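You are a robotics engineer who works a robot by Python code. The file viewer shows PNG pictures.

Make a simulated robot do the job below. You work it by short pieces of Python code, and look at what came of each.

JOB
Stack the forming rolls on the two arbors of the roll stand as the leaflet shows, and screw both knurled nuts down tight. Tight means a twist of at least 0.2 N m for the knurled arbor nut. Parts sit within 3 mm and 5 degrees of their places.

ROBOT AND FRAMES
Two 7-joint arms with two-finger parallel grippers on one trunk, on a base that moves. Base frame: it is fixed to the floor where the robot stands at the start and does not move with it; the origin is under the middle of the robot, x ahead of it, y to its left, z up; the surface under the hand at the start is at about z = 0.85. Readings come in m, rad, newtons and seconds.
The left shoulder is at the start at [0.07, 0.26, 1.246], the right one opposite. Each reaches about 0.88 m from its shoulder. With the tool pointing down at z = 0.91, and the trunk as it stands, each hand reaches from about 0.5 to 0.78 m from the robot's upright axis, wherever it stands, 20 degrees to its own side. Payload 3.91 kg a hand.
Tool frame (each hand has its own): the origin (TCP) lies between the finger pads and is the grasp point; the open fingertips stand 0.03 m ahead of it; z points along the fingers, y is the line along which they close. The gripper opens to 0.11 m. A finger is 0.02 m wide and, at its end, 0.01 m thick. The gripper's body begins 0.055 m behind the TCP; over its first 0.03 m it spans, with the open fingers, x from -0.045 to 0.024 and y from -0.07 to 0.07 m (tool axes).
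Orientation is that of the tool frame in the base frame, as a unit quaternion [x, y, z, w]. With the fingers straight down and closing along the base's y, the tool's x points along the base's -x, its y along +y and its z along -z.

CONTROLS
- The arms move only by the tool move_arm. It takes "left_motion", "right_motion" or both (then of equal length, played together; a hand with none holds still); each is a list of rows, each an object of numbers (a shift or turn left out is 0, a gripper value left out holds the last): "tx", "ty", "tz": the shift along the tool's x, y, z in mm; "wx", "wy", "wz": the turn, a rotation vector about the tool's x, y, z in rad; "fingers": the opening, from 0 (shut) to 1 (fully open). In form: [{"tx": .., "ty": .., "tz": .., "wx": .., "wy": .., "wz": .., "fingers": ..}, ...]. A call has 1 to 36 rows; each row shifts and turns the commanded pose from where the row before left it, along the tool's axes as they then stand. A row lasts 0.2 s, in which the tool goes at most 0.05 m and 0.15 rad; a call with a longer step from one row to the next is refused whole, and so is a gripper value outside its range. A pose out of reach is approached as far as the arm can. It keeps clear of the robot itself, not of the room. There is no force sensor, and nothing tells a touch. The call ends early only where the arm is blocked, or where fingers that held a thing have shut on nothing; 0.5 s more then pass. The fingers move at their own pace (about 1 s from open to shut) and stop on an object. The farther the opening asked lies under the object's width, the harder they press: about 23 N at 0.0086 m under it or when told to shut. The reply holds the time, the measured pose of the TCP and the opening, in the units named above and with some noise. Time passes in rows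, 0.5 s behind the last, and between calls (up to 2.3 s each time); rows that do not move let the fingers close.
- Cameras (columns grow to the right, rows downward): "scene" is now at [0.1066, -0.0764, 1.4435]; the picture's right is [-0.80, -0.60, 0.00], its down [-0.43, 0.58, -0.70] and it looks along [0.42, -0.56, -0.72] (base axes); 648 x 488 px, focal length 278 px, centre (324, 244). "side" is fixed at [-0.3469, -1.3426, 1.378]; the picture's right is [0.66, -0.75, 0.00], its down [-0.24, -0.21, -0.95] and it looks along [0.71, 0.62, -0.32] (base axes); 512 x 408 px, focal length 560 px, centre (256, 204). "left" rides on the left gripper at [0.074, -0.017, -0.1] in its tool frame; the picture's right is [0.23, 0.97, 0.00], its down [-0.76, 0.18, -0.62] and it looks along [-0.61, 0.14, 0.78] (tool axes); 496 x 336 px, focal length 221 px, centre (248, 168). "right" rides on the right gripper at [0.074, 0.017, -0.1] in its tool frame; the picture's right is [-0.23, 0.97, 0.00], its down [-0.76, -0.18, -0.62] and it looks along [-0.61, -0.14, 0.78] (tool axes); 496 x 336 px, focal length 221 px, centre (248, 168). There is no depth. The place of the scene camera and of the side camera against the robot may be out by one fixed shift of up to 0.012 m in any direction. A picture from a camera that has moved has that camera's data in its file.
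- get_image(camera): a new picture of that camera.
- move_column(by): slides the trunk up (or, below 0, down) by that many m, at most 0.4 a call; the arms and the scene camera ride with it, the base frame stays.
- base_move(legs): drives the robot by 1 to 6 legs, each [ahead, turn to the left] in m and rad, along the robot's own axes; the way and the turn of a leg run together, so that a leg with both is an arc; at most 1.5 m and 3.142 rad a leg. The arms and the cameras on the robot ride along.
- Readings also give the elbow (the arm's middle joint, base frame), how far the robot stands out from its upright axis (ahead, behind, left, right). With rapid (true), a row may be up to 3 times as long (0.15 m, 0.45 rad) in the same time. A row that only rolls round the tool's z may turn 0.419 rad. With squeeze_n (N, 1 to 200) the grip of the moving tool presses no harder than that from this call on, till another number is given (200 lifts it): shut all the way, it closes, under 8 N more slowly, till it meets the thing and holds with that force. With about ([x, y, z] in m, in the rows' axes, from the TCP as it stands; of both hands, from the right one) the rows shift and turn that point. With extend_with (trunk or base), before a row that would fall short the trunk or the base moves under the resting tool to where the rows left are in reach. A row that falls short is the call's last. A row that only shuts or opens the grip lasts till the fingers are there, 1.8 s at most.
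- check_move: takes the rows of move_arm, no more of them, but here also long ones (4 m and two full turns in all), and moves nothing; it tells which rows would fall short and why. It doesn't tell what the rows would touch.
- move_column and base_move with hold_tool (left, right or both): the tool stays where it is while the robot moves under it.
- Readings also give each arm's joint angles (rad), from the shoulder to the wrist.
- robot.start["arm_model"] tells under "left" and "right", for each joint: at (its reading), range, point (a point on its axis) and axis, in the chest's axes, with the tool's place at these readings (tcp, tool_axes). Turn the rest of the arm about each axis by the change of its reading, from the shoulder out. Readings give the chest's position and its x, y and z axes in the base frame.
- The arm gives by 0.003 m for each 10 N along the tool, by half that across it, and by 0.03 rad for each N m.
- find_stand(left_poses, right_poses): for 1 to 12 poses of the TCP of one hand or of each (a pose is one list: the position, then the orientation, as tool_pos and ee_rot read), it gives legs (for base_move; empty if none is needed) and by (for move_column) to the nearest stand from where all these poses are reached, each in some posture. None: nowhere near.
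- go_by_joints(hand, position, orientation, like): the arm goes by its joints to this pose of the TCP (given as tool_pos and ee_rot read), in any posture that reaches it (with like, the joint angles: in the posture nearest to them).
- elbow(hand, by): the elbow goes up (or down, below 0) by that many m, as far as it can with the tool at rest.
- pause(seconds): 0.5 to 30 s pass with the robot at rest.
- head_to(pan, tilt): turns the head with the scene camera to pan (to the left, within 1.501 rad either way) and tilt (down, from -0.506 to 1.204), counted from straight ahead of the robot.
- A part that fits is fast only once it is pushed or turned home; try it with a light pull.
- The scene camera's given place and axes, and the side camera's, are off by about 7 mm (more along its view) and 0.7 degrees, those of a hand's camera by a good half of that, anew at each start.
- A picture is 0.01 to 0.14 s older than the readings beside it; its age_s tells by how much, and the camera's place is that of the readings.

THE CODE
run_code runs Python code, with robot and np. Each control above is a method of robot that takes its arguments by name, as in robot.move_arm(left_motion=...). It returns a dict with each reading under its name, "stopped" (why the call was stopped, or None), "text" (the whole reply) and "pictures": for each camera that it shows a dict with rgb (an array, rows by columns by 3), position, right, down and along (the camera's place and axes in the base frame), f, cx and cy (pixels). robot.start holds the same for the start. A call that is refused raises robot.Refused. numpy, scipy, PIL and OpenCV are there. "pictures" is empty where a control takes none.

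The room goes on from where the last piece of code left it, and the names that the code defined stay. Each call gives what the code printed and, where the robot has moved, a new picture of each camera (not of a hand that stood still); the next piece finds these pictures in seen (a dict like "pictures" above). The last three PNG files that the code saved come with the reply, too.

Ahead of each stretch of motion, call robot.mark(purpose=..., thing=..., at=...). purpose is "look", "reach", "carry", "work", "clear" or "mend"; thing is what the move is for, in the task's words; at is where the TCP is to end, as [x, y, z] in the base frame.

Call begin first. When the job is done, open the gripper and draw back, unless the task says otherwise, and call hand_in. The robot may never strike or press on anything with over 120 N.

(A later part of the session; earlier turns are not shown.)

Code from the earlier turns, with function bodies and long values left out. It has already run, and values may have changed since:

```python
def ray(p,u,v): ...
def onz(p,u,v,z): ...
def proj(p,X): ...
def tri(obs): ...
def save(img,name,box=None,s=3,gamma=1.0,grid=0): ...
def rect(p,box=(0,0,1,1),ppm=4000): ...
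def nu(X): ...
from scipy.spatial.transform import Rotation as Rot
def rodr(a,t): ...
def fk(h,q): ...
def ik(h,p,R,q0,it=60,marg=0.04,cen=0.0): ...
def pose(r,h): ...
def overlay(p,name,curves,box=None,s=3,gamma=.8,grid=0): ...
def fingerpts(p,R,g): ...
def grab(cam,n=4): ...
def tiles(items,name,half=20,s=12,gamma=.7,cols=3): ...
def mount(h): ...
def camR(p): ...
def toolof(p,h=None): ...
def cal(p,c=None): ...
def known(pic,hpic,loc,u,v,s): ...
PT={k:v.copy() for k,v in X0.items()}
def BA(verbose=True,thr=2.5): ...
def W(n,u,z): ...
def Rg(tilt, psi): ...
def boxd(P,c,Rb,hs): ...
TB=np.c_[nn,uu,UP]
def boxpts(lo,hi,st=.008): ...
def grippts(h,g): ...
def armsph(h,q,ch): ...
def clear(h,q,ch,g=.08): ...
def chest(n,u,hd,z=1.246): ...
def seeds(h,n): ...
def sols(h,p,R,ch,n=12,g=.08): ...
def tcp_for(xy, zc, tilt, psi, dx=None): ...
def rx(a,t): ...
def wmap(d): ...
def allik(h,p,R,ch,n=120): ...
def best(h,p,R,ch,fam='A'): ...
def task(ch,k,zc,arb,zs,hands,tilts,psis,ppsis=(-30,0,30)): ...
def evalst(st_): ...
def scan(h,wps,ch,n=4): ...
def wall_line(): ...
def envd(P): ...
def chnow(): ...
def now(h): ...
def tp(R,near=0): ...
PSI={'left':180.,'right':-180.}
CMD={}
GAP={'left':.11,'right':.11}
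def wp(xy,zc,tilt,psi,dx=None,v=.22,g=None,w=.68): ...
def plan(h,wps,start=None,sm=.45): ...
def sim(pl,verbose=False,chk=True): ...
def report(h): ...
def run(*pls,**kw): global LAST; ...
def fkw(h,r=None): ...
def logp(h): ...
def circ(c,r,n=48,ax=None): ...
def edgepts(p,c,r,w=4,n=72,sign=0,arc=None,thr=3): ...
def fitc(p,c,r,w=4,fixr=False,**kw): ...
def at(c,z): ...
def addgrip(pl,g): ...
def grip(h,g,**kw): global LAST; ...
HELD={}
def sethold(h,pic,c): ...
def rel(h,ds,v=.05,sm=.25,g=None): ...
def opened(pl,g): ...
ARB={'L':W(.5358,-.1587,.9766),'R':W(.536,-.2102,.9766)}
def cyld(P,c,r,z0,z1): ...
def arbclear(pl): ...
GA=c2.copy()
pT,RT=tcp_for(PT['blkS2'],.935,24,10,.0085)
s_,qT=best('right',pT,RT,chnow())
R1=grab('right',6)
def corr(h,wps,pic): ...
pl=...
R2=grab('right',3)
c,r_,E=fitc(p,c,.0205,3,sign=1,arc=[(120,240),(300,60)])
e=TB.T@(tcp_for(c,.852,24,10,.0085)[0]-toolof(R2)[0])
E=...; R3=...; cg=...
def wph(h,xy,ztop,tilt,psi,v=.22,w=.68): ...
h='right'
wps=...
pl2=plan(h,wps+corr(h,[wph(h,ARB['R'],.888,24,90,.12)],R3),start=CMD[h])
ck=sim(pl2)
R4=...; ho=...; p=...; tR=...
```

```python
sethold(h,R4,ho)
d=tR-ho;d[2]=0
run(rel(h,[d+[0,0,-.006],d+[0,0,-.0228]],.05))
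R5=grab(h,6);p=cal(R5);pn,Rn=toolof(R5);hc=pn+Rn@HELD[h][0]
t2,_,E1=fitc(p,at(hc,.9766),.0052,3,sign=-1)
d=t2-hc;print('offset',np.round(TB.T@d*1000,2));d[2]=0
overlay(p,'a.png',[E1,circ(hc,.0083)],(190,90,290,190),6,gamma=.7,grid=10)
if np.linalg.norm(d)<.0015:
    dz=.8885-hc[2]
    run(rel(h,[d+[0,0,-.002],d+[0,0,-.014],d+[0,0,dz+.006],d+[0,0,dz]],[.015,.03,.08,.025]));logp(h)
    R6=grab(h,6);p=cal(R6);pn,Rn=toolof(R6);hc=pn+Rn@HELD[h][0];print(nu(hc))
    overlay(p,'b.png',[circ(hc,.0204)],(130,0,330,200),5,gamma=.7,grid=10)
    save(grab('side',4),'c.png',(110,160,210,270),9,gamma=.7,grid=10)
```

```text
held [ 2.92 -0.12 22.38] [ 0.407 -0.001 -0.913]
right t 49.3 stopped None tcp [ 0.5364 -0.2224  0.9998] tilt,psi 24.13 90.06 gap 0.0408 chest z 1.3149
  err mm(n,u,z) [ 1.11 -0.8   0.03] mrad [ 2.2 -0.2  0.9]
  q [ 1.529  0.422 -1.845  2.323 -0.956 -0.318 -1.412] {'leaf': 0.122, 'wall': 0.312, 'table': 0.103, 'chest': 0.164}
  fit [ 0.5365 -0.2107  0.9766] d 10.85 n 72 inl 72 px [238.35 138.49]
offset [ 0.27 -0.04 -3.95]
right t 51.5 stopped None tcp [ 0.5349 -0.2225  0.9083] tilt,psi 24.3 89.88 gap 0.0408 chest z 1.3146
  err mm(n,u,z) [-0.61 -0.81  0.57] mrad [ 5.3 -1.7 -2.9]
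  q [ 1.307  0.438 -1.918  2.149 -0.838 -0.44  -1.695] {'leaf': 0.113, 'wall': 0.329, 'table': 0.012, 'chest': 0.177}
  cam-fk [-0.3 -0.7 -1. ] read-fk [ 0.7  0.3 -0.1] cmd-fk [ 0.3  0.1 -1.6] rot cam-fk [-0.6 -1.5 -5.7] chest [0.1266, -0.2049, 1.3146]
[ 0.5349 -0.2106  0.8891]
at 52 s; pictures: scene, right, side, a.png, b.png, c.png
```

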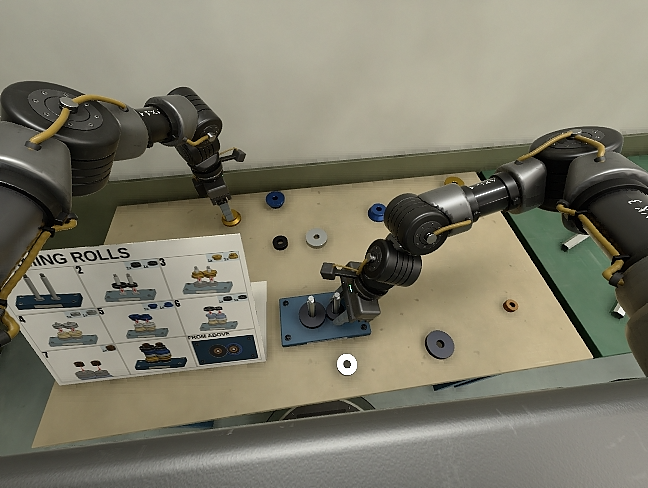

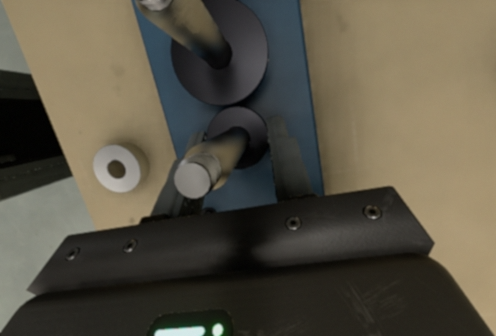

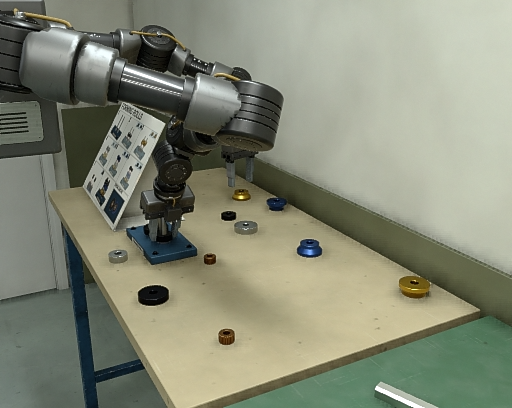

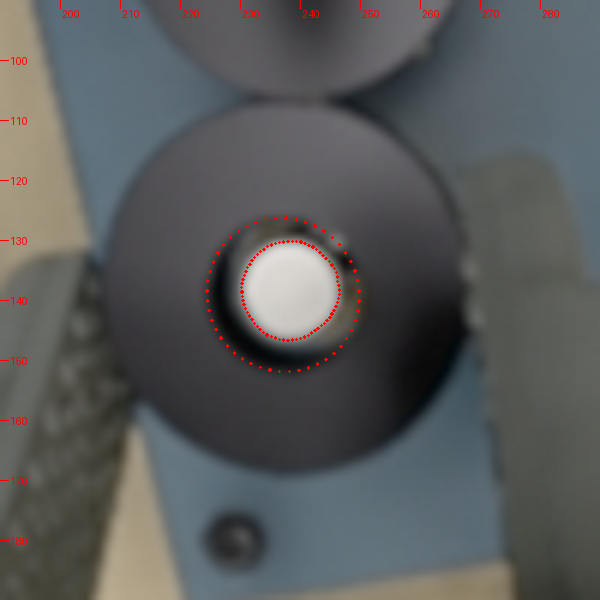

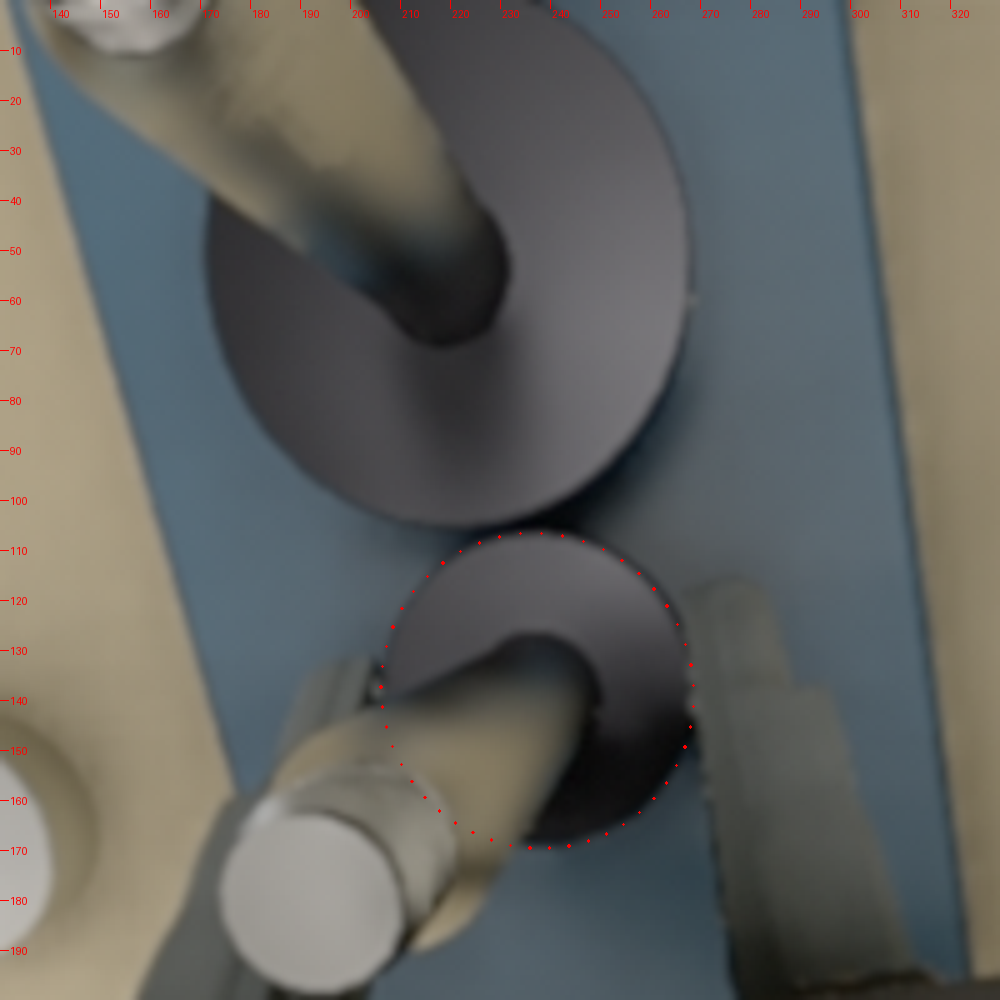

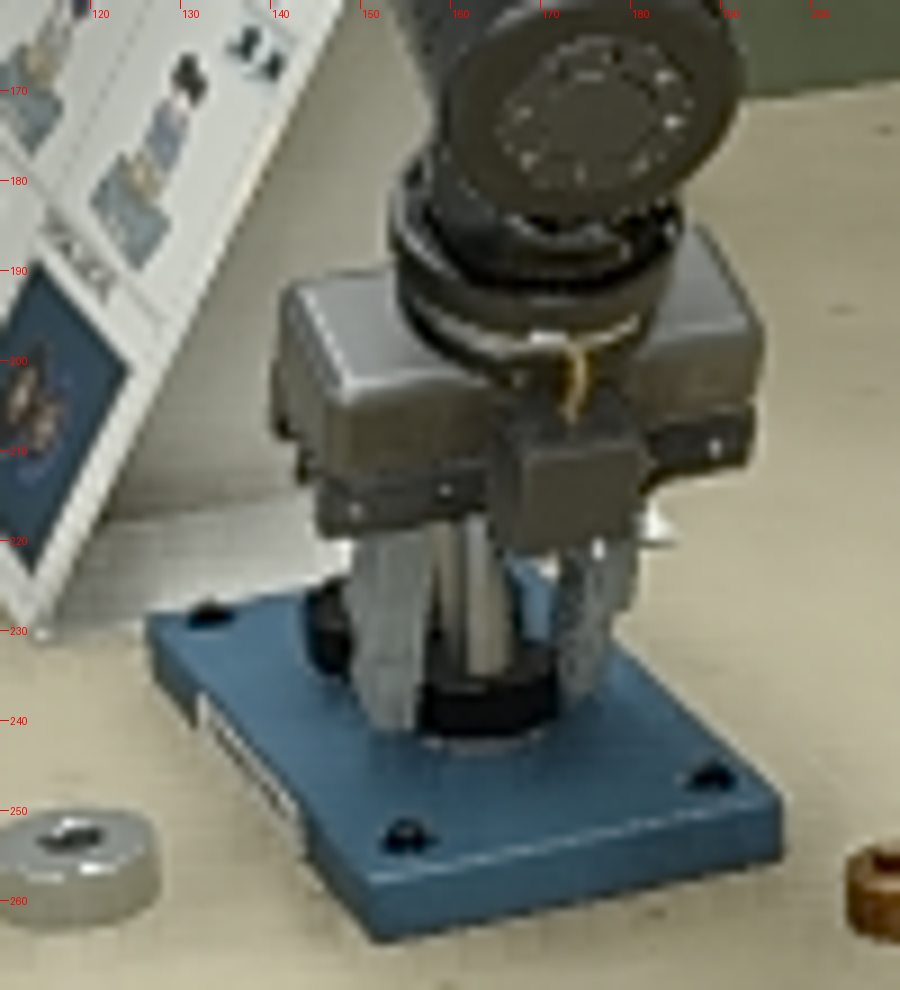

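```python
h='right';GAP[h]=.056
pl=opened(plan(h,[wp(W(.536,-.222,0),.90,24,90,.0085,v=.1),wp(W(.54,-.26,0),.945,24,88,.0085,v=.16)],start=CMD[h],sm=.3),.056)
if arbclear(pl)>.002:
    robot.mark(purpose='clear',thing='small black forming roll',at=list(pl['poses'][-1][0]))
    run(pl)
    GV=PT['goldV'].copy()
    pl=plan(h,[wp(W(.60,-.35,0),.96,24,68,.0085),wp(W(.87,-.62,0),.925,24,-5,.006,g=.08),wp(GV,.893,24,-12,.006,v=.12)],start=CMD[h])
    ck=sim(pl)
    if arbclear(pl)>.01 and 'every row' in ck['text']:
        robot.mark(purpose='reach',thing='gold forming roll, wide side up',at=list(tcp_for(GV,.86,24,-12,.006)[0]))
        run(pl);logp(h)
        R7=grab(h,6);p=cal(R7)
        c2,r2,E2=fitc(p,GV,.008,5,sign=1)
        c3,r3,E3=fitc(p,c2,.0295,3)
        overlay(p,'a.png',[E2,E3],(150,60,350,210),5,gamma=.7,grid=10)
save(grab('side',4),'c.png',(110,180,210,270),9,gamma=.7,grid=10)
```

```text
arbor clearance [ 5 10 20 26 34]
right t 53.5 stopped None tcp [ 0.5397 -0.2733  0.9772] tilt,psi 23.98 88.19 gap 0.0557 chest z 1.3145
  err mm(n,u,z) [ 0.14 -1.74  0.75] mrad [-0.4 -1.7  2.5]
  q [ 1.471  0.586 -1.873  2.33  -0.925 -0.339 -1.567] {'leaf': 0.167, 'wall': 0.341, 'table': 0.08, 'chest': 0.167}
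sim 17 rows {'leaf': 0.174, 'wall': 0.03, 'table': 0.028, 'chest': 0.168, 'err': -0.0} [ 1.39  0.62 -1.84  0.76 -0.81  0.   -1.17]
every row is in reach
arbor clearance [ 46  65  94 127 161 196 230 263 293 321 350 378 405 427 442 450]
right t 57.2 stopped None tcp [ 0.8905 -0.6494  0.9234] tilt,psi 23.81 -12.02 gap 0.0788 chest z 1.3153
  err mm(n,u,z) [ 0.83 -0.1  -1.03] mrad [6.6 2.  2.3]
  q [ 1.377  0.607 -1.82   0.726 -0.817  0.016 -1.201] {'leaf': 0.461, 'wall': 0.028, 'table': 0.027, 'chest': 0.26}
  cam-fk [ 0.2 -0.   0. ] read-fk [-0.5 -0.3  1.4] cmd-fk [-0.6  0.1  1. ] rot cam-fk [ 0.5 -1.5 -2. ] chest [0.1264, -0.2049, 1.3153]
  fit [ 0.899  -0.6512  0.873 ] d 15.64 n 72 inl 64 px [243.94 137.2 ]
  fit [ 0.8991 -0.651   0.873 ] d 57.95 n 72 inl 68 px [243.69 137.27]
at 57 s; pictures: scene, right, side, a.png, c.png
```

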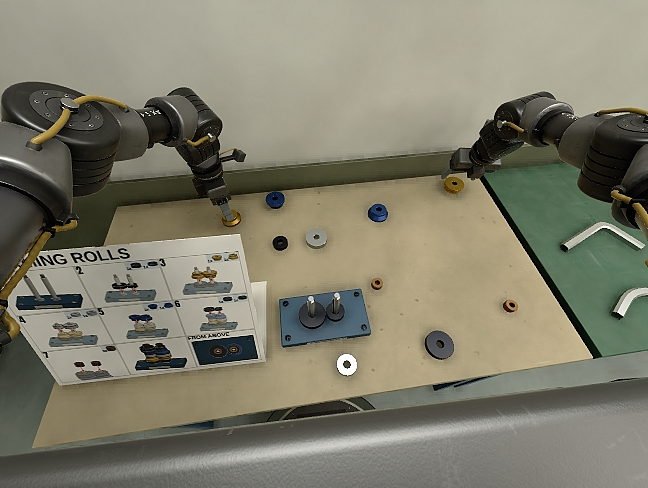

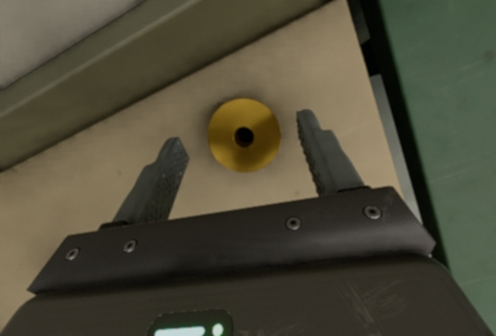

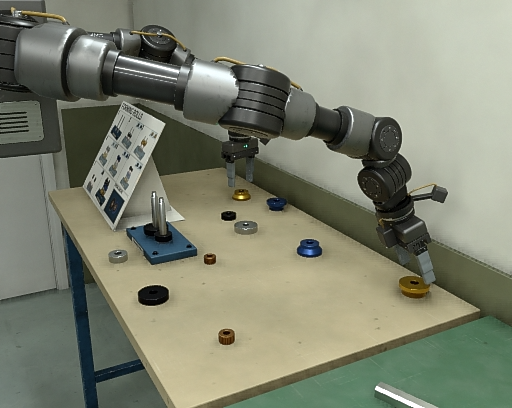

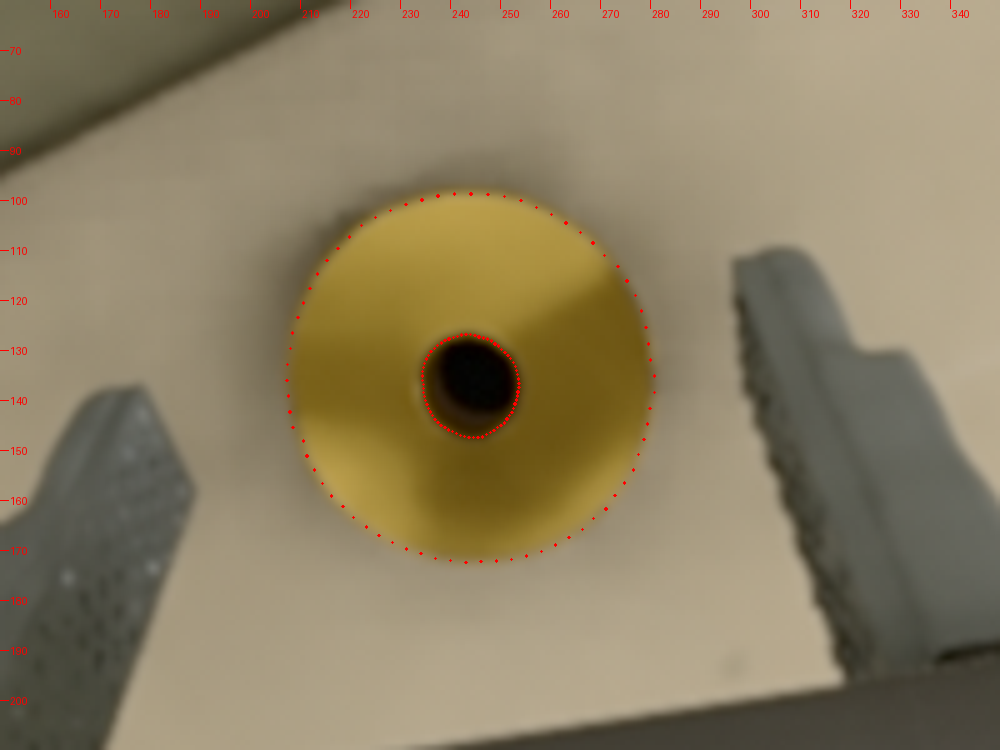

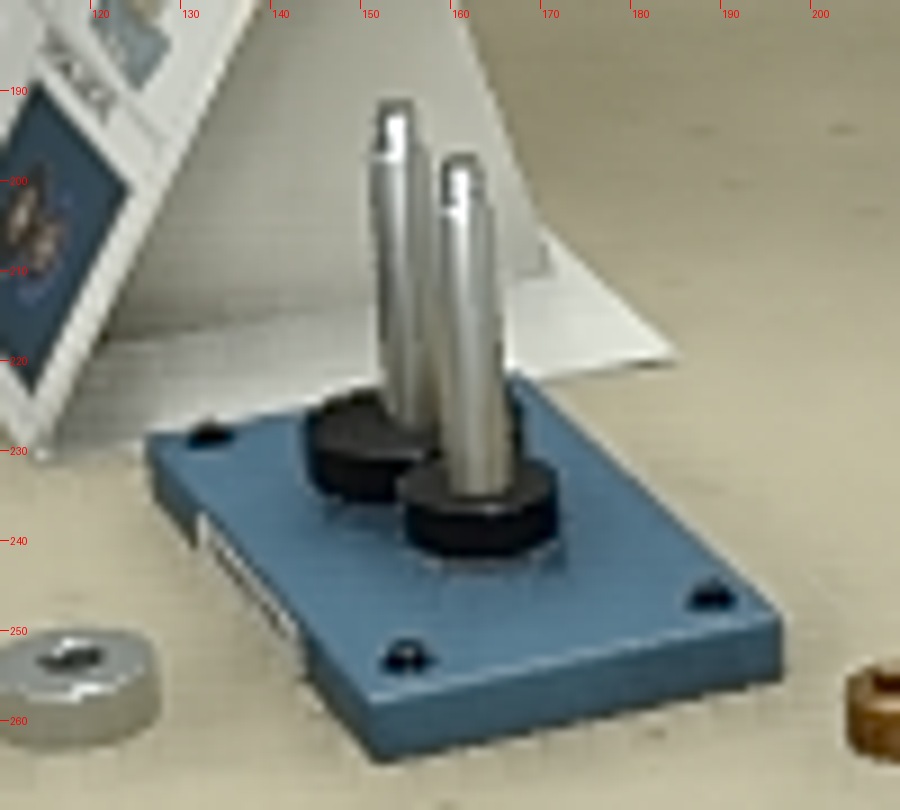

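```python
GV=c3.copy()
L10=grab('left',6);p=cal(L10);GA,_,_=fitc(p,GA,.008,4,sign=1)
plL=plan('left',corr('left',[wp(GA,.880,0,-70,v=.07,g=.058),wp(GA,.8672,0,-70,v=.05)],L10),start=CMD['left'],sm=.3)
plR=plan('right',corr('right',[wp(GV,.861,24,-12,.006,v=.07,g=.076)],R7),start=CMD['right'],sm=.3)
a=sim(plL);b=sim(plR)
if 'every row' in a['text'] and 'every row' in b['text']:
    robot.mark(purpose='reach',thing='gold forming rolls',at=list(plL['poses'][-1][0]))
    run(plL,plR);logp('left');logp('right')
    L11=grab('left',6);p=cal(L11);c2,_,E=fitc(p,GA,.008,4,sign=1);print(TB.T@(tcp_for(c2,.8672,0,-70)[0]-toolof(L11)[0]))
    overlay(p,'a.png',[E,circ(c2,.0204)],(170,60,340,190),6,gamma=.7,grid=10)
    R8=grab('right',6);p=cal(R8);c3,_,E=fitc(p,GV,.029,3);print(TB.T@(tcp_for(c3,.861,24,-12,.006)[0]-toolof(R8)[0]))
    sdn=grab('side',6)
    tiles([(sdn,241,188),(sdn,414,284)],'c.png',half=24,s=12,cols=2)
```

```text
fit [0.8662 0.042  0.873 ] d 16.14 n 72 inl 68 px [255.75 110.42]
sim 4 rows {'leaf': 0.087, 'wall': 0.031, 'table': 0.014, 'chest': 0.214, 'err': -0.0} [ 1.47  0.08 -2.28  0.69 -0.99  0.46 -1.96]
every row is in reach
sim 4 rows {'leaf': 0.454, 'wall': 0.03, 'table': -0.003, 'chest': 0.253, 'err': -0.0} [ 1.32  0.57 -1.83  0.65 -0.76  0.04 -1.21]
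every row is in reach
left t 58.4 stopped None tcp [0.8649 0.0432 0.8986] tilt,psi 0.11 -70.05 gap 0.0576 chest z 1.3153
  err mm(n,u,z) [-0.32  4.09  0.01] mrad [-1.1 -2.4 -0.9]
  q [ 1.473  0.08  -2.283  0.693 -0.986  0.459 -1.965] {'leaf': 0.087, 'wall': 0.032, 'table': 0.013, 'chest': 0.214}
right t 58.4 stopped None tcp [ 0.8889 -0.6506  0.8935] tilt,psi 23.87 -11.87 gap 0.0759 chest z 1.3153
  err mm(n,u,z) [-0.43 -1.53 -0.05] mrad [3.1 1.6 3.5]
  q [ 1.318  0.56  -1.831  0.627 -0.761  0.052 -1.223] {'leaf': 0.452, 'wall': 0.028, 'table': -0.003, 'chest': 0.252}
  cam-fk [0.3 2.6 1.3] read-fk [-0.   0.1  1. ] cmd-fk [ 0.6 -1.5  1.2] rot cam-fk [-0.5 -1.8  0. ] chest [0.126, -0.2047, 1.3153]
  cam-fk [-1.5 -1.8 -0.1] read-fk [-0.8  0.  -0.5] cmd-fk [-1.  -0.2 -0.1] rot cam-fk [-1.2  0.4 -1.5] chest [0.126, -0.2047, 1.3153]
  fit [0.8661 0.0433 0.873 ] d 16.08 n 72 inl 72 px [251.33 132.62]
[ 0.0012319   0.00008795 -0.00143213]
  fit [ 0.8982 -0.6522  0.873 ] d 57.63 n 72 inl 70 px [238.05 142.55]
[ 0.00039201  0.00019161 -0.00098024]
at 58 s; pictures: scene, right, left, side, a.png, c.png
```

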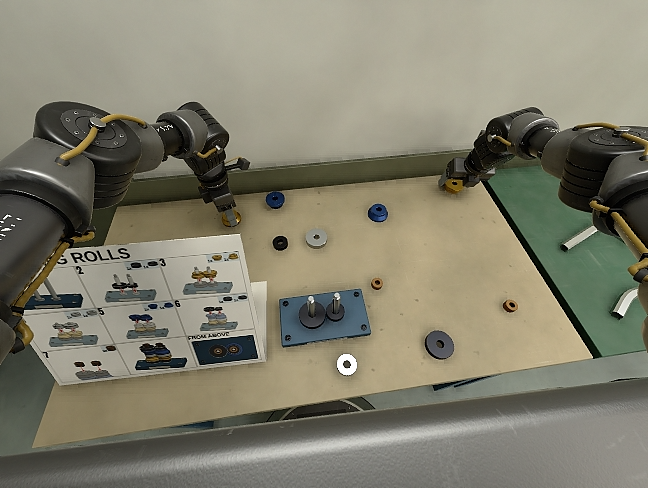

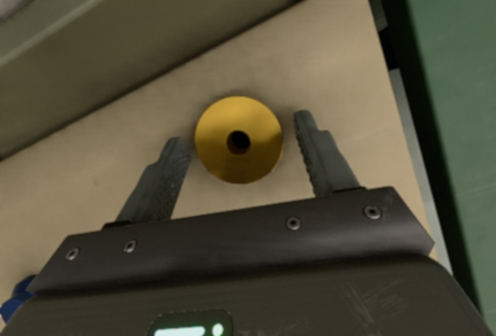

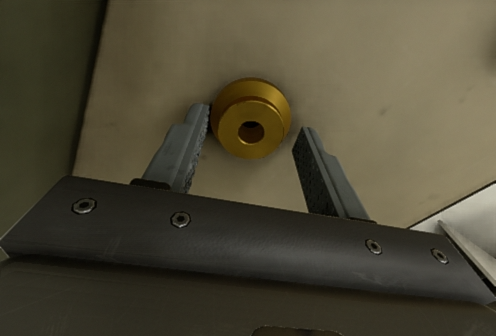

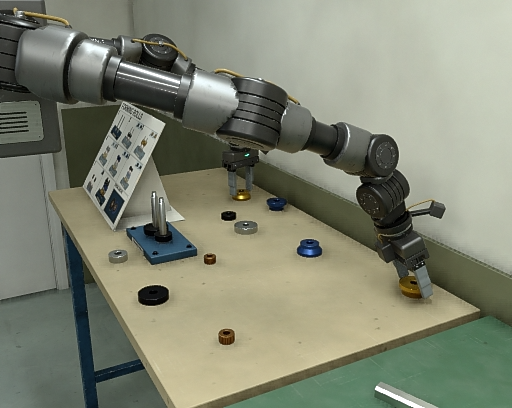

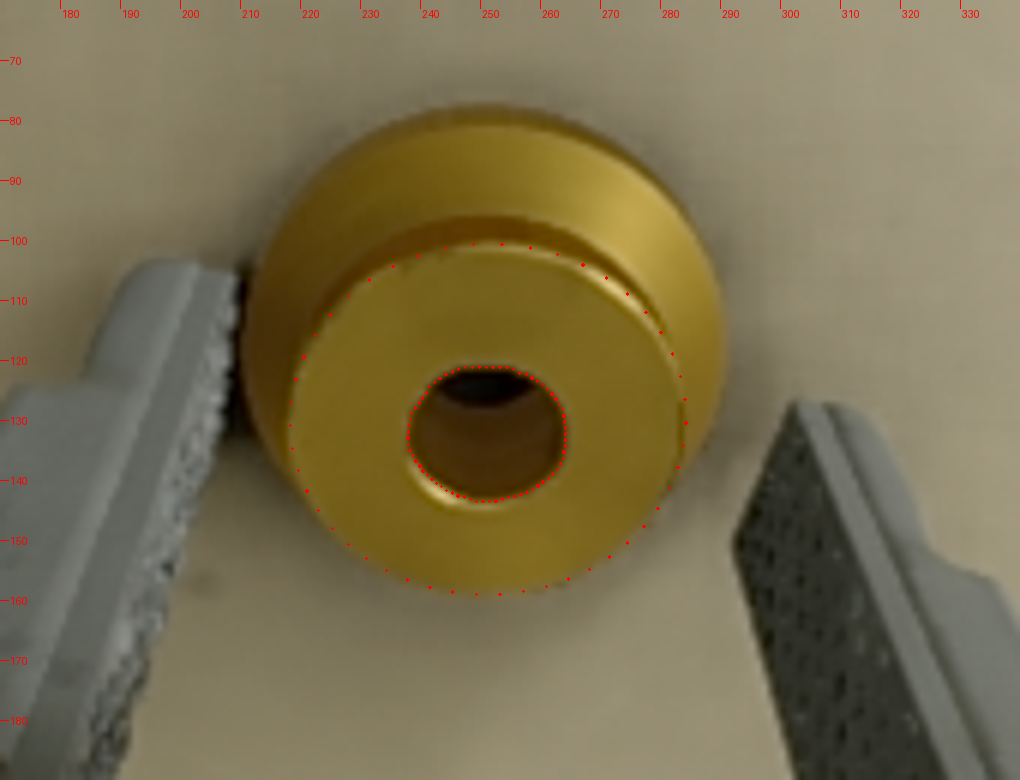

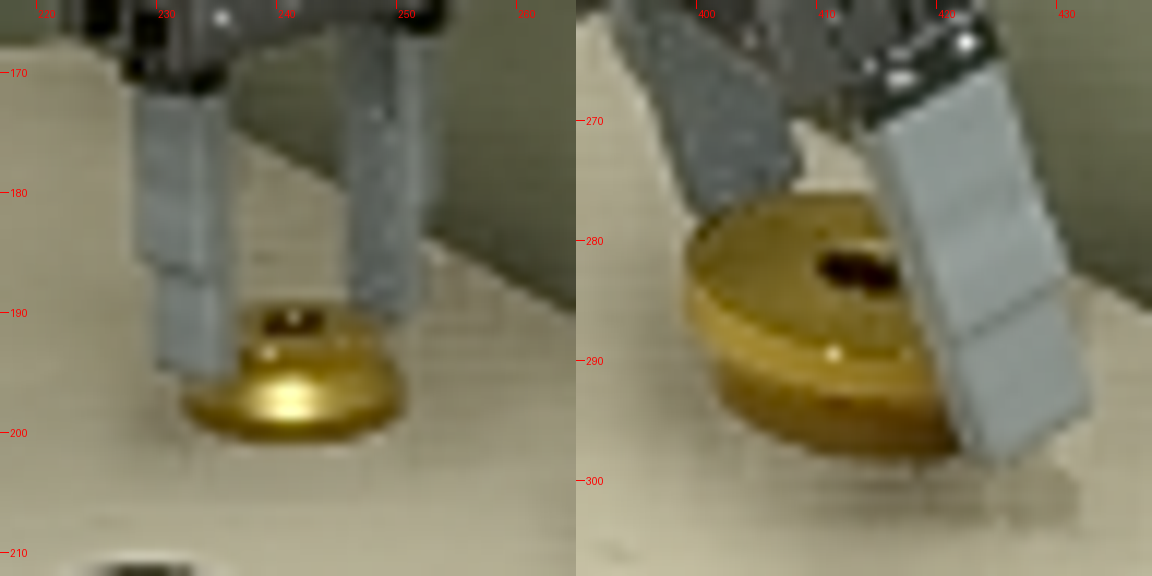

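```python
LAST=robot.move_arm(left_motion=[dict(fingers=0)],right_motion=[dict(fingers=0)]);GAP['left']=GAP['right']=0
report('left');report('right');logp('left');logp('right')
L12=grab('left',6);p=cal(L12);c2,_,E=fitc(p,c2,.008,4,sign=1);sethold('left',L12,c2)
overlay(p,'a.png',[E,circ(c2,.0204)],(170,60,340,190),6,gamma=.7,grid=10)
R9=grab('right',6);p=cal(R9);c3,_,E=fitc(p,c3,.029,3,arc=[(290,50),(110,230)]);sethold('right',R9,c3)
overlay(p,'b.png',[E],(160,70,330,200),6,gamma=.7,grid=10)
```

```text
left t 59.9 stopped None tcp [0.8644 0.0422 0.8985] tilt,psi 0.08 -70.05 gap 0.0417 chest z 1.3153
  err mm(n,u,z) [-0.8   3.11 -0.08] mrad [-2.   1.6 -1. ]
  q [ 1.471  0.075 -2.288  0.682 -0.986  0.468 -1.969] {'leaf': 0.086, 'wall': 0.031, 'table': 0.012, 'chest': 0.214}
right t 59.9 stopped None tcp [ 0.8889 -0.6504  0.8933] tilt,psi 23.84 -11.9 gap 0.059 chest z 1.3153
  err mm(n,u,z) [-0.42 -1.36 -0.23] mrad [3.3 2.1 3. ]
  q [ 1.318  0.56  -1.831  0.627 -0.761  0.052 -1.222] {'leaf': 0.452, 'wall': 0.028, 'table': -0.003, 'chest': 0.252}
  cam-fk [-0.7  1.9  1.3] read-fk [0.1 1.3 0.8] cmd-fk [ 0.1 -1.2  1.4] rot cam-fk [-0.1  0.6  1.2] chest [0.1262, -0.2048, 1.3153]
  cam-fk [-1.5 -1.6 -0.3] read-fk [-0.7  0.3 -0.6] cmd-fk [-1.  -0.2 -0.1] rot cam-fk [-1.1  1.  -1.1] chest [0.1262, -0.2048, 1.3153]
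  fit [0.864 0.043 0.873] d 16.63 n 72 inl 57 px [252.81 134.7 ]
held [-0.88  0.1  25.54] [ 0.001  0.002 -1.   ]
  fit [ 0.8977 -0.6522  0.873 ] d 57.57 n 50 inl 47 px [238.49 143.19]
held [-0.01  0.05 22.19] [ 0.404 -0.003 -0.915]
at 60 s; pictures: scene, right, left, side, a.png, b.png
```

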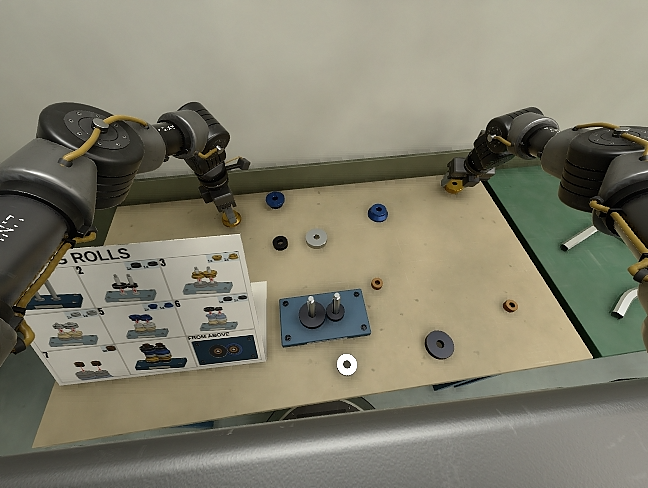

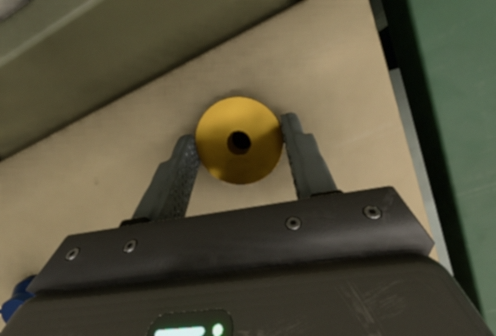

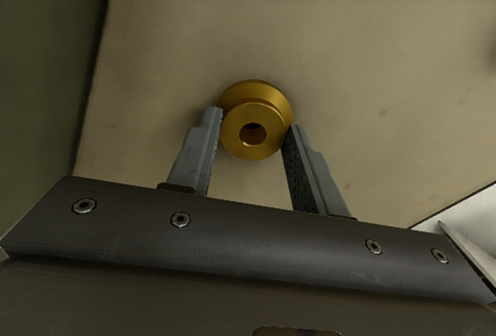

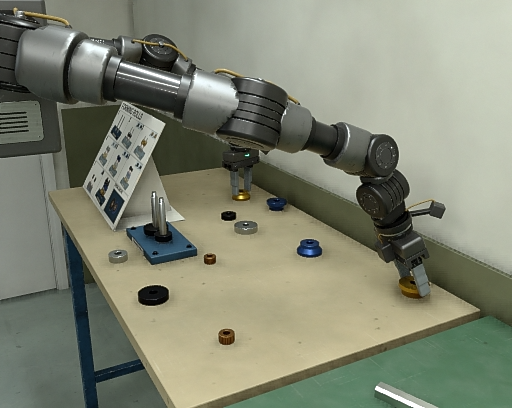

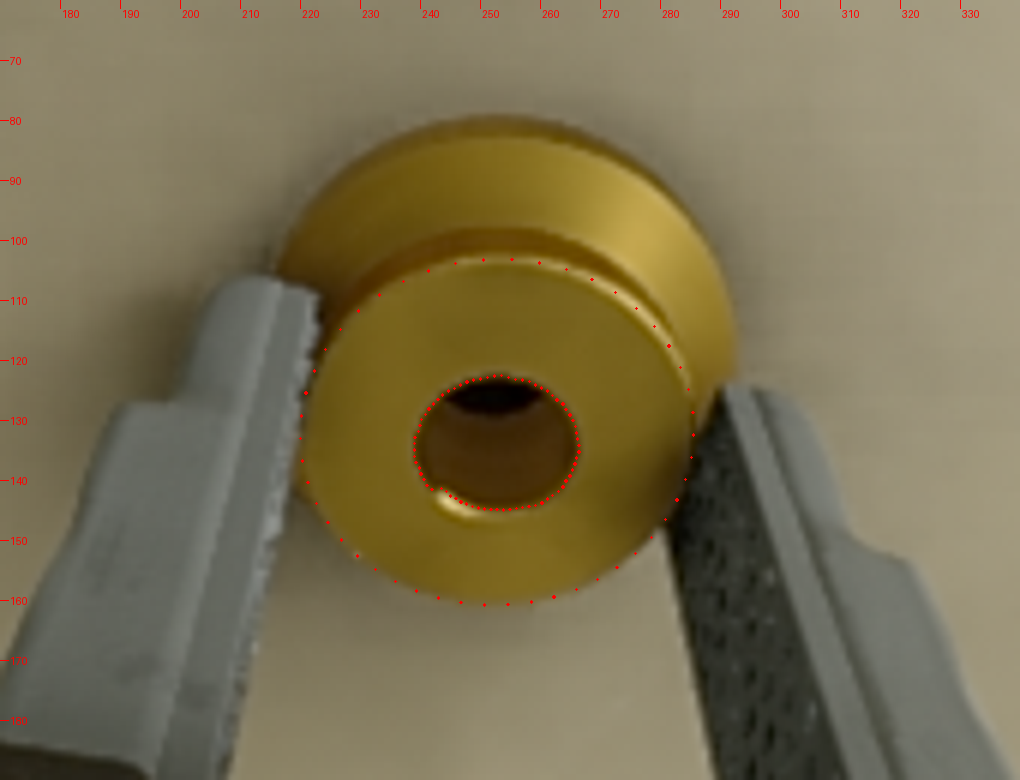

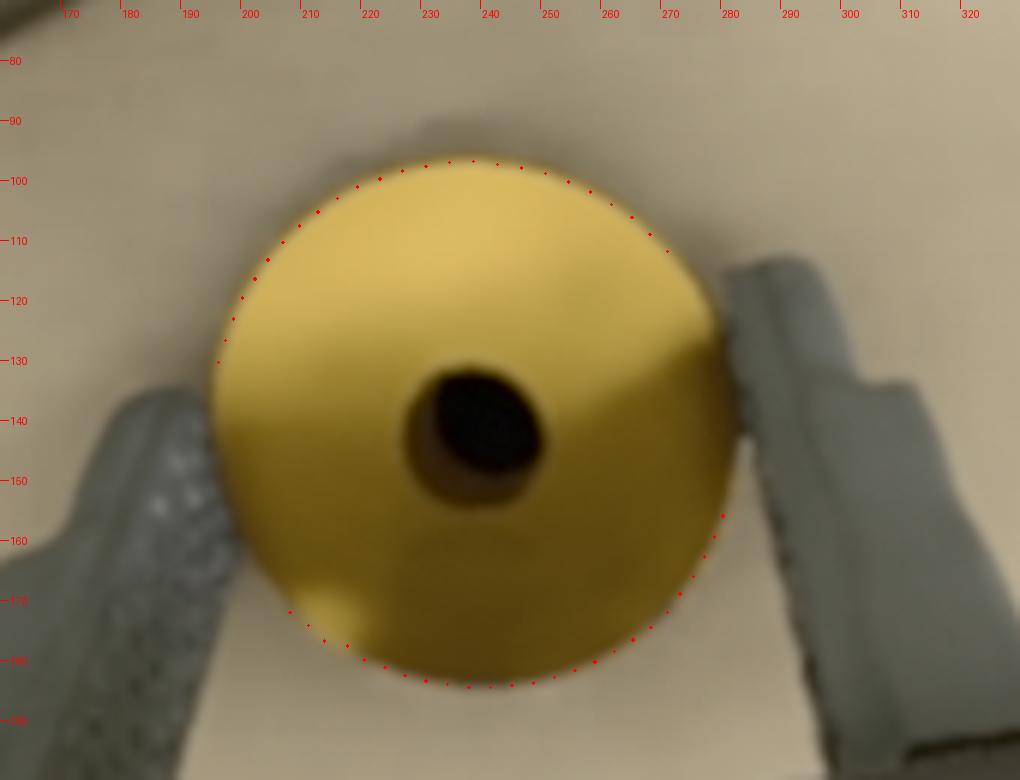

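```python
p=cal(L12)
for z in(.849,.851,.853): print(z,np.round(proj(p,circ(at(c2,z),.0082)).max(0),1))
h='left'
wps=corr(h,[wph(h,c2,.92,0,-70,.12),wph(h,W(.83,-.03,0),1.0,0,-72),wph(h,W(.74,-.17,0),1.03,0,-78),wph(h,W(.62,-.185,0),1.03,0,-86),wph(h,ARB['L'],1.02,0,-90,.15),wph(h,ARB['L'],1.009,0,-90,.06)],L12)
pl2=plan(h,wps+corr(h,[wph(h,ARB['L'],.911,0,-90,.12)],L12),start=CMD[h]);pl2['gap']=.042
ck=sim(pl2)
if arbclear(pl2)>.001 and 'every row' in ck['text']:
    robot.mark(purpose='carry',thing='gold forming roll, wide side down',at=list(pl2['poses'][-1][0]))
    run(plan(h,wps,start=CMD[h]));logp(h)
    L13=grab(h,6);p=cal(L13);pn,Rn=toolof(L13);hc=pn+Rn@HELD[h][0]
    tR,_,E1=fitc(p,ARB['R'],.0052,5,sign=-1)
    ho,ro,E4=fitc(p,hc,.0082,2,sign=1)
    tL=tR+W(0,.0515,0)
    print('offset',np.round(TB.T@(tL-ho)*1000,2),np.round(TB.T@(tL-hc)*1000,2))
    overlay(p,'a.png',[E1,E4,circ(tL,.005,16)],(170,10,340,180),6,gamma=.8,grid=10)
    sdn=grab('side',8);scn=grab('scene',8)
    tiles([(sdn,154,185),(scn,*proj(cal(scn),hc))],'c.png',half=24,s=14,cols=2)
```

```text
0.849 [263.8 127.9]
0.851 [263.9 129.2]
0.853 [264.1 130.6]
sim 22 rows {'leaf': 0.062, 'wall': 0.031, 'table': 0.019, 'chest': 0.159, 'err': -0.0} [ 1.52 -0.1  -1.96  1.95 -1.23 -0.19 -1.07]
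every row is in reach
arbor clearance [313 308 296 280 263 241 214 188 159 125  90  62  45  40  33  21  12  12  12  12  12]
left t 63.8 stopped None tcp [ 0.5374 -0.1605  1.0352] tilt,psi 0.06 -90.04 gap 0.0417 chest z 1.3152
  err mm(n,u,z) [0.75 2.21 0.53] mrad [-1.   1.3 -0.7]
  q [ 1.787 -0.087 -1.869  2.105 -1.189  0.028 -0.941] {'leaf': 0.06, 'wall': 0.279, 'table': 0.149, 'chest': 0.159}
  cam-fk [0.6 0.5 1.4] read-fk [ 0.9 -0.3  0.6] cmd-fk [-0.1 -1.7  0.9] rot cam-fk [1.2 0.8 2.2] chest [0.1262, -0.2049, 1.3152]
  fit [ 0.5358 -0.2088  0.9766] d 10.25 n 71 inl 68 px [273.94  38.65]
  fit [ 0.5372 -0.16    1.0096] d 15.80 n 50 inl 40 px [253.19 134.23]
offset [ -1.4    2.68 -33.01] [ -1.55   2.3  -33.01]
at 64 s; pictures: scene, left, side, a.png, c.png
```

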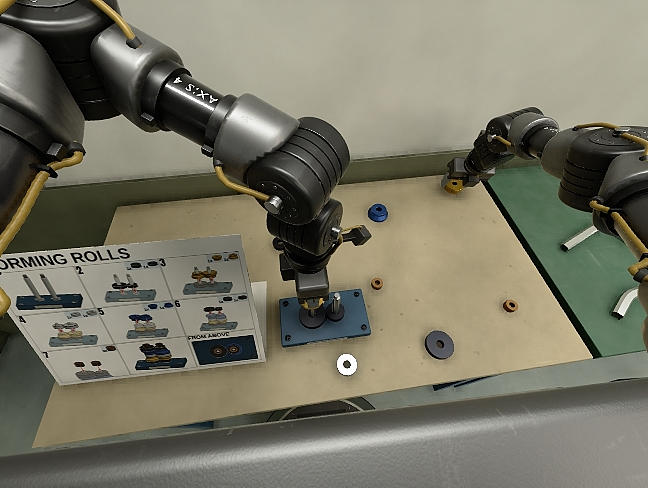

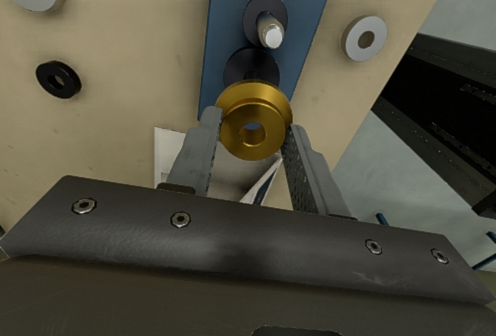

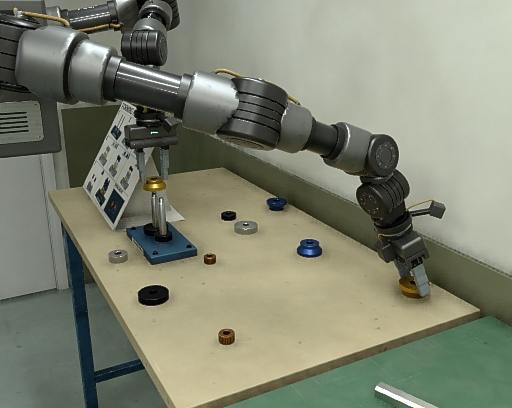

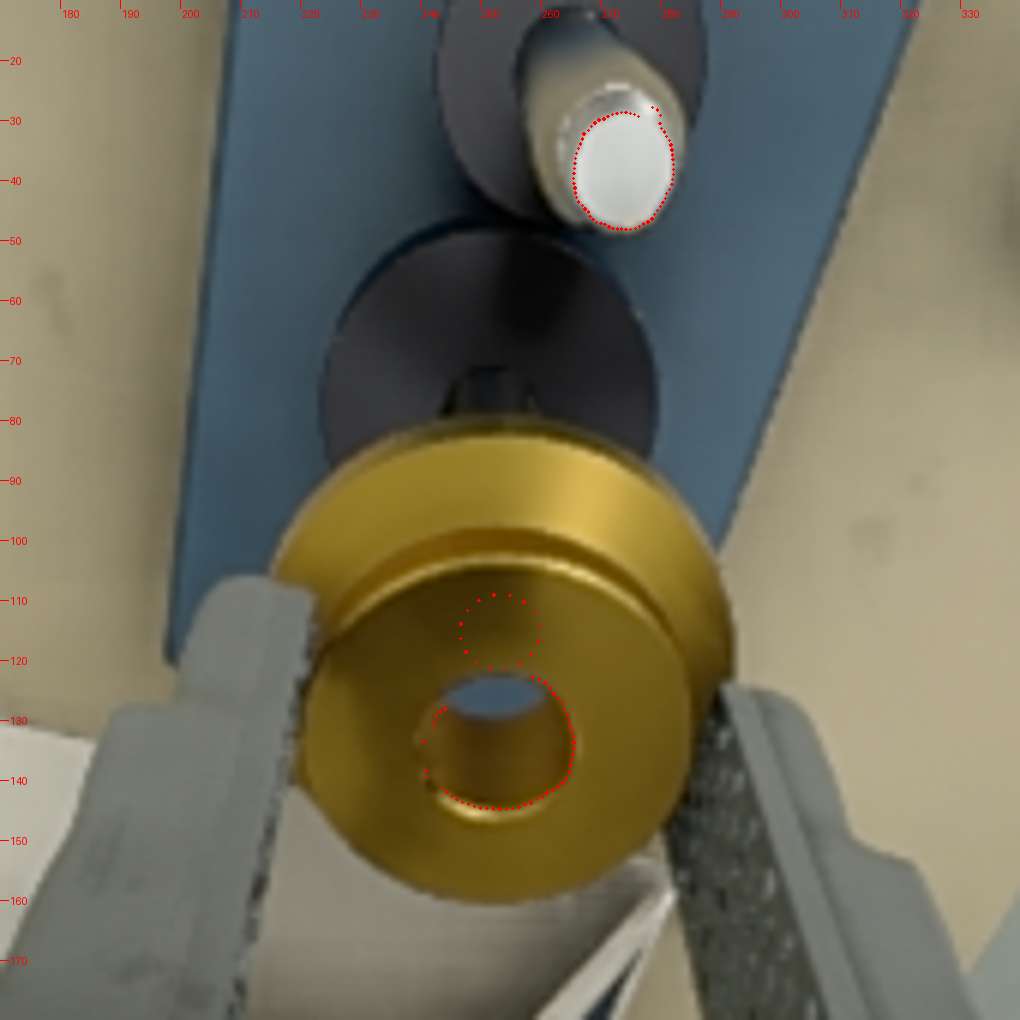

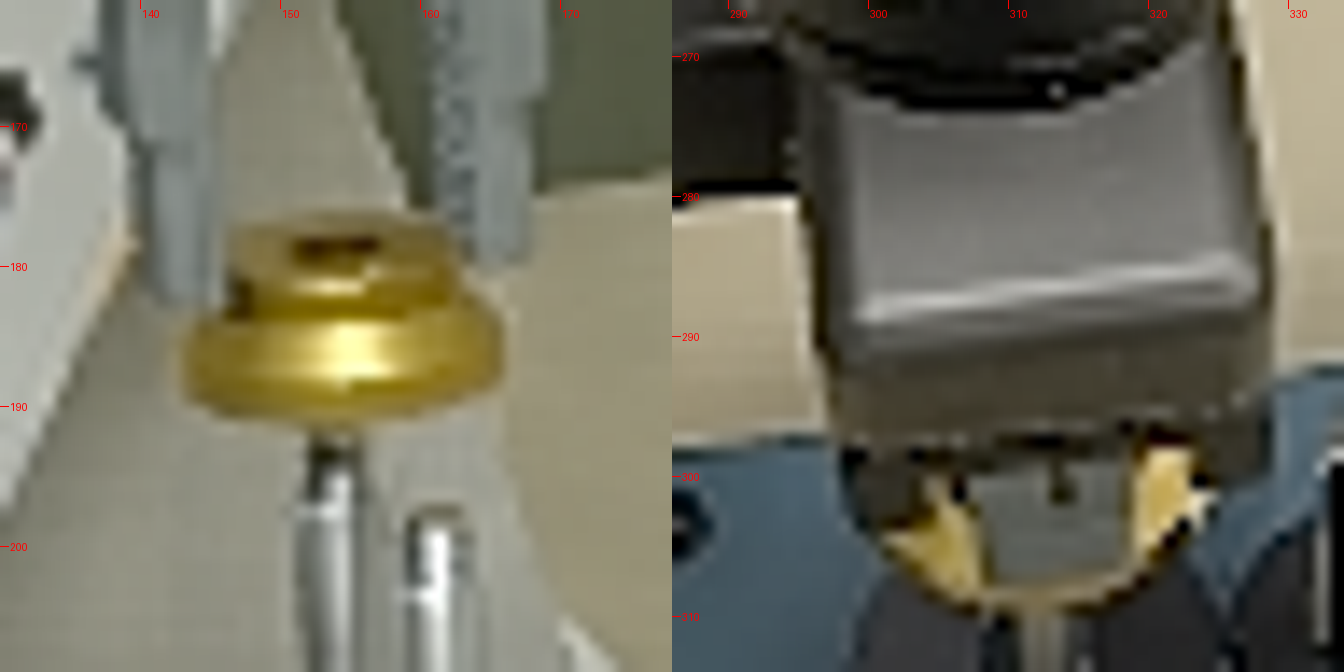

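```python
fitc(p,at(tL,.889),.0295,3,arc=[(190,350)])
d=tL-(hc+ho)/2;d[2]=0
run(rel(h,[d+[0,0,-.005],d+[0,0,-.0205]],.045));logp(h)
L14=grab(h,6);p=cal(L14);pn,Rn=toolof(L14);hc=pn+Rn@HELD[h][0]
tR,_,E1=fitc(p,tR,.0052,4,sign=-1);tL=tR+W(0,.0515,0)
print('offset',np.round(TB.T@(tL-hc)*1000,2))
overlay(p,'a.png',[E1,circ(tL,.005,16),(circ(hc,.0085,16),(0,0,255))],(200,0,320,170),7,gamma=.8,grid=10)
```

```text
fit [ 0.5362 -0.156   0.889 ] d 61.02 n 33 inl 18 px [251.06  80.37]
left t 65.7 stopped None tcp [ 0.5357 -0.1579  1.0133] tilt,psi 0.05 -90.13 gap 0.0417 chest z 1.3152
  err mm(n,u,z) [ 0.49  2.29 -0.79] mrad [-0.9 -0.6 -2.3]
  q [ 1.742 -0.091 -1.906  2.096 -1.182 -0.023 -0.951] {'leaf': 0.057, 'wall': 0.276, 'table': 0.128, 'chest': 0.158}
  cam-fk [ 0.4 -0.2  0.6] read-fk [ 1.6 -1.1  0.9] cmd-fk [-0.  -2.5  1.4] rot cam-fk [-0.3 -1.  -0.9] chest [0.1261, -0.2049, 1.3152]
  fit [ 0.5359 -0.2091  0.9766] d 10.11 n 70 inl 68 px [276.    38.51]
offset [  0.27  -0.56 -11.19]
at 66 s; pictures: scene, left, side, a.png
```

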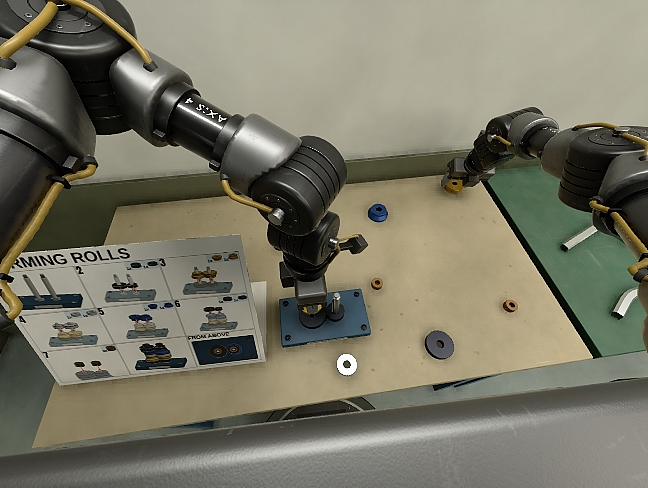

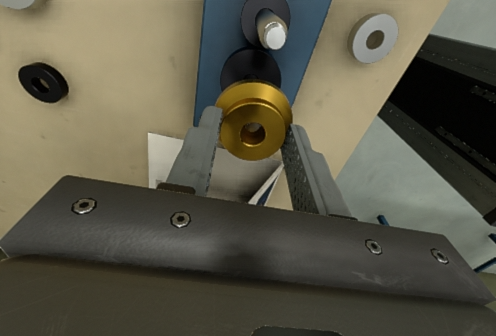

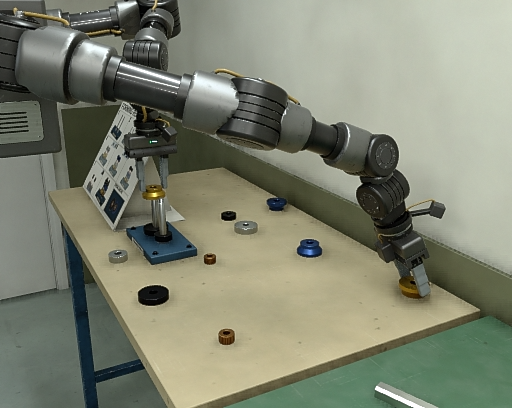

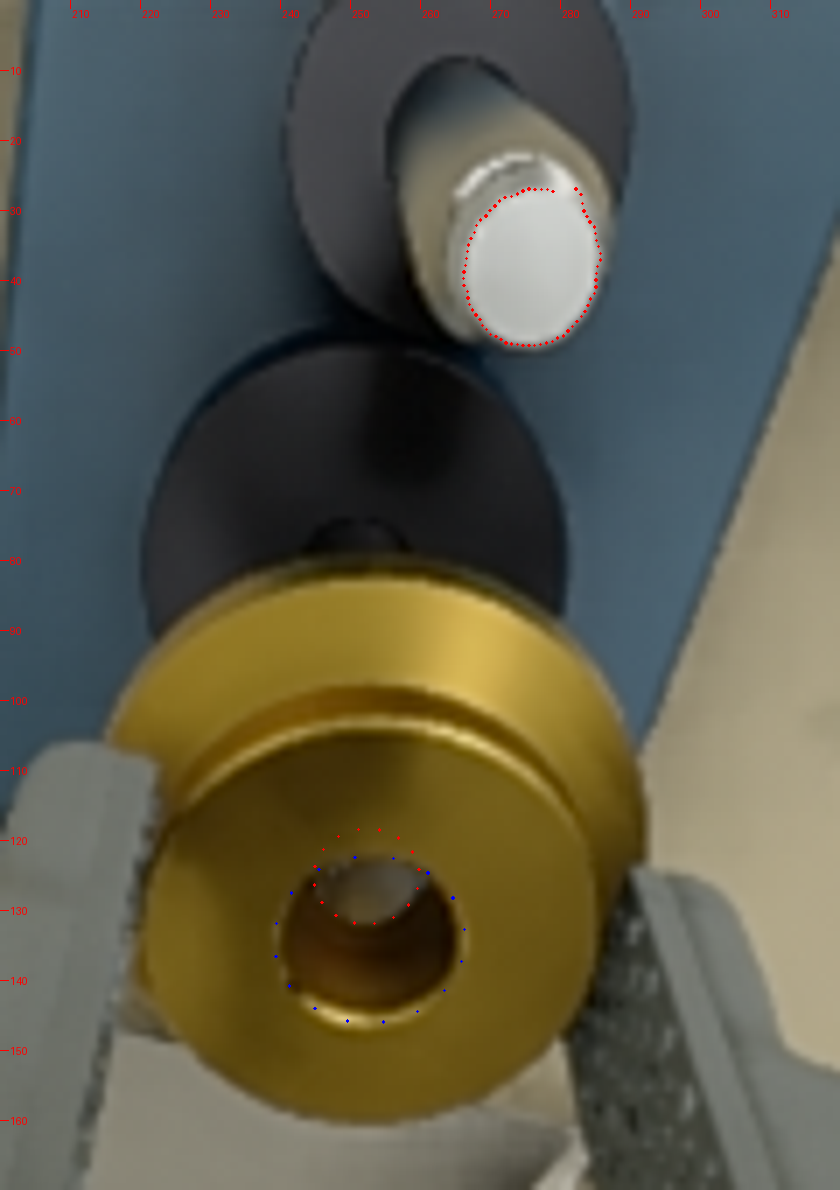

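```python
d=(tL-hc)*.7;d[2]=0;dz=.9108-hc[2]
run(rel(h,[d+[0,0,-.002],d+[0,0,-.012],d+[0,0,dz+.006],d+[0,0,dz]],[.015,.025,.07,.025]));logp(h)
L15=grab(h,6);p=cal(L15);pn,Rn=toolof(L15);hc=pn+Rn@HELD[h][0];print(nu(hc))
tR,_,E1=fitc(p,tR,.005,6,sign=-1)
overlay(p,'a.png',[circ(hc,.0204),E1],(160,0,360,220),5,gamma=.7,grid=10)
save(grab('side',4),'c.png',(110,160,210,270),9,gamma=.7,grid=10)
```

```text
left t 67.9 stopped None tcp [ 0.5366 -0.1588  0.9381] tilt,psi 0.19 -89.97 gap 0.0417 chest z 1.3152
  err mm(n,u,z) [1.15 1.8  1.  ] mrad [-3.3 -1.4  0.5]
  q [ 1.59  -0.12  -2.042  1.983 -1.122 -0.169 -1.045] {'leaf': 0.058, 'wall': 0.274, 'table': 0.053, 'chest': 0.16}
  cam-fk [ 0.8 -0.1  0.3] read-fk [ 0.   0.5 -1.2] cmd-fk [-0.3 -1.9 -0.7] rot cam-fk [ 0.8 -0.5  2.7] chest [0.1261, -0.2052, 1.3152]
[ 0.5365 -0.158   0.9126]
  fit [ 0.5364 -0.2096  0.9766] d 9.78 n 64 inl 63 px [305.99  88.73]
at 68 s; pictures: scene, left, side, a.png, c.png
```

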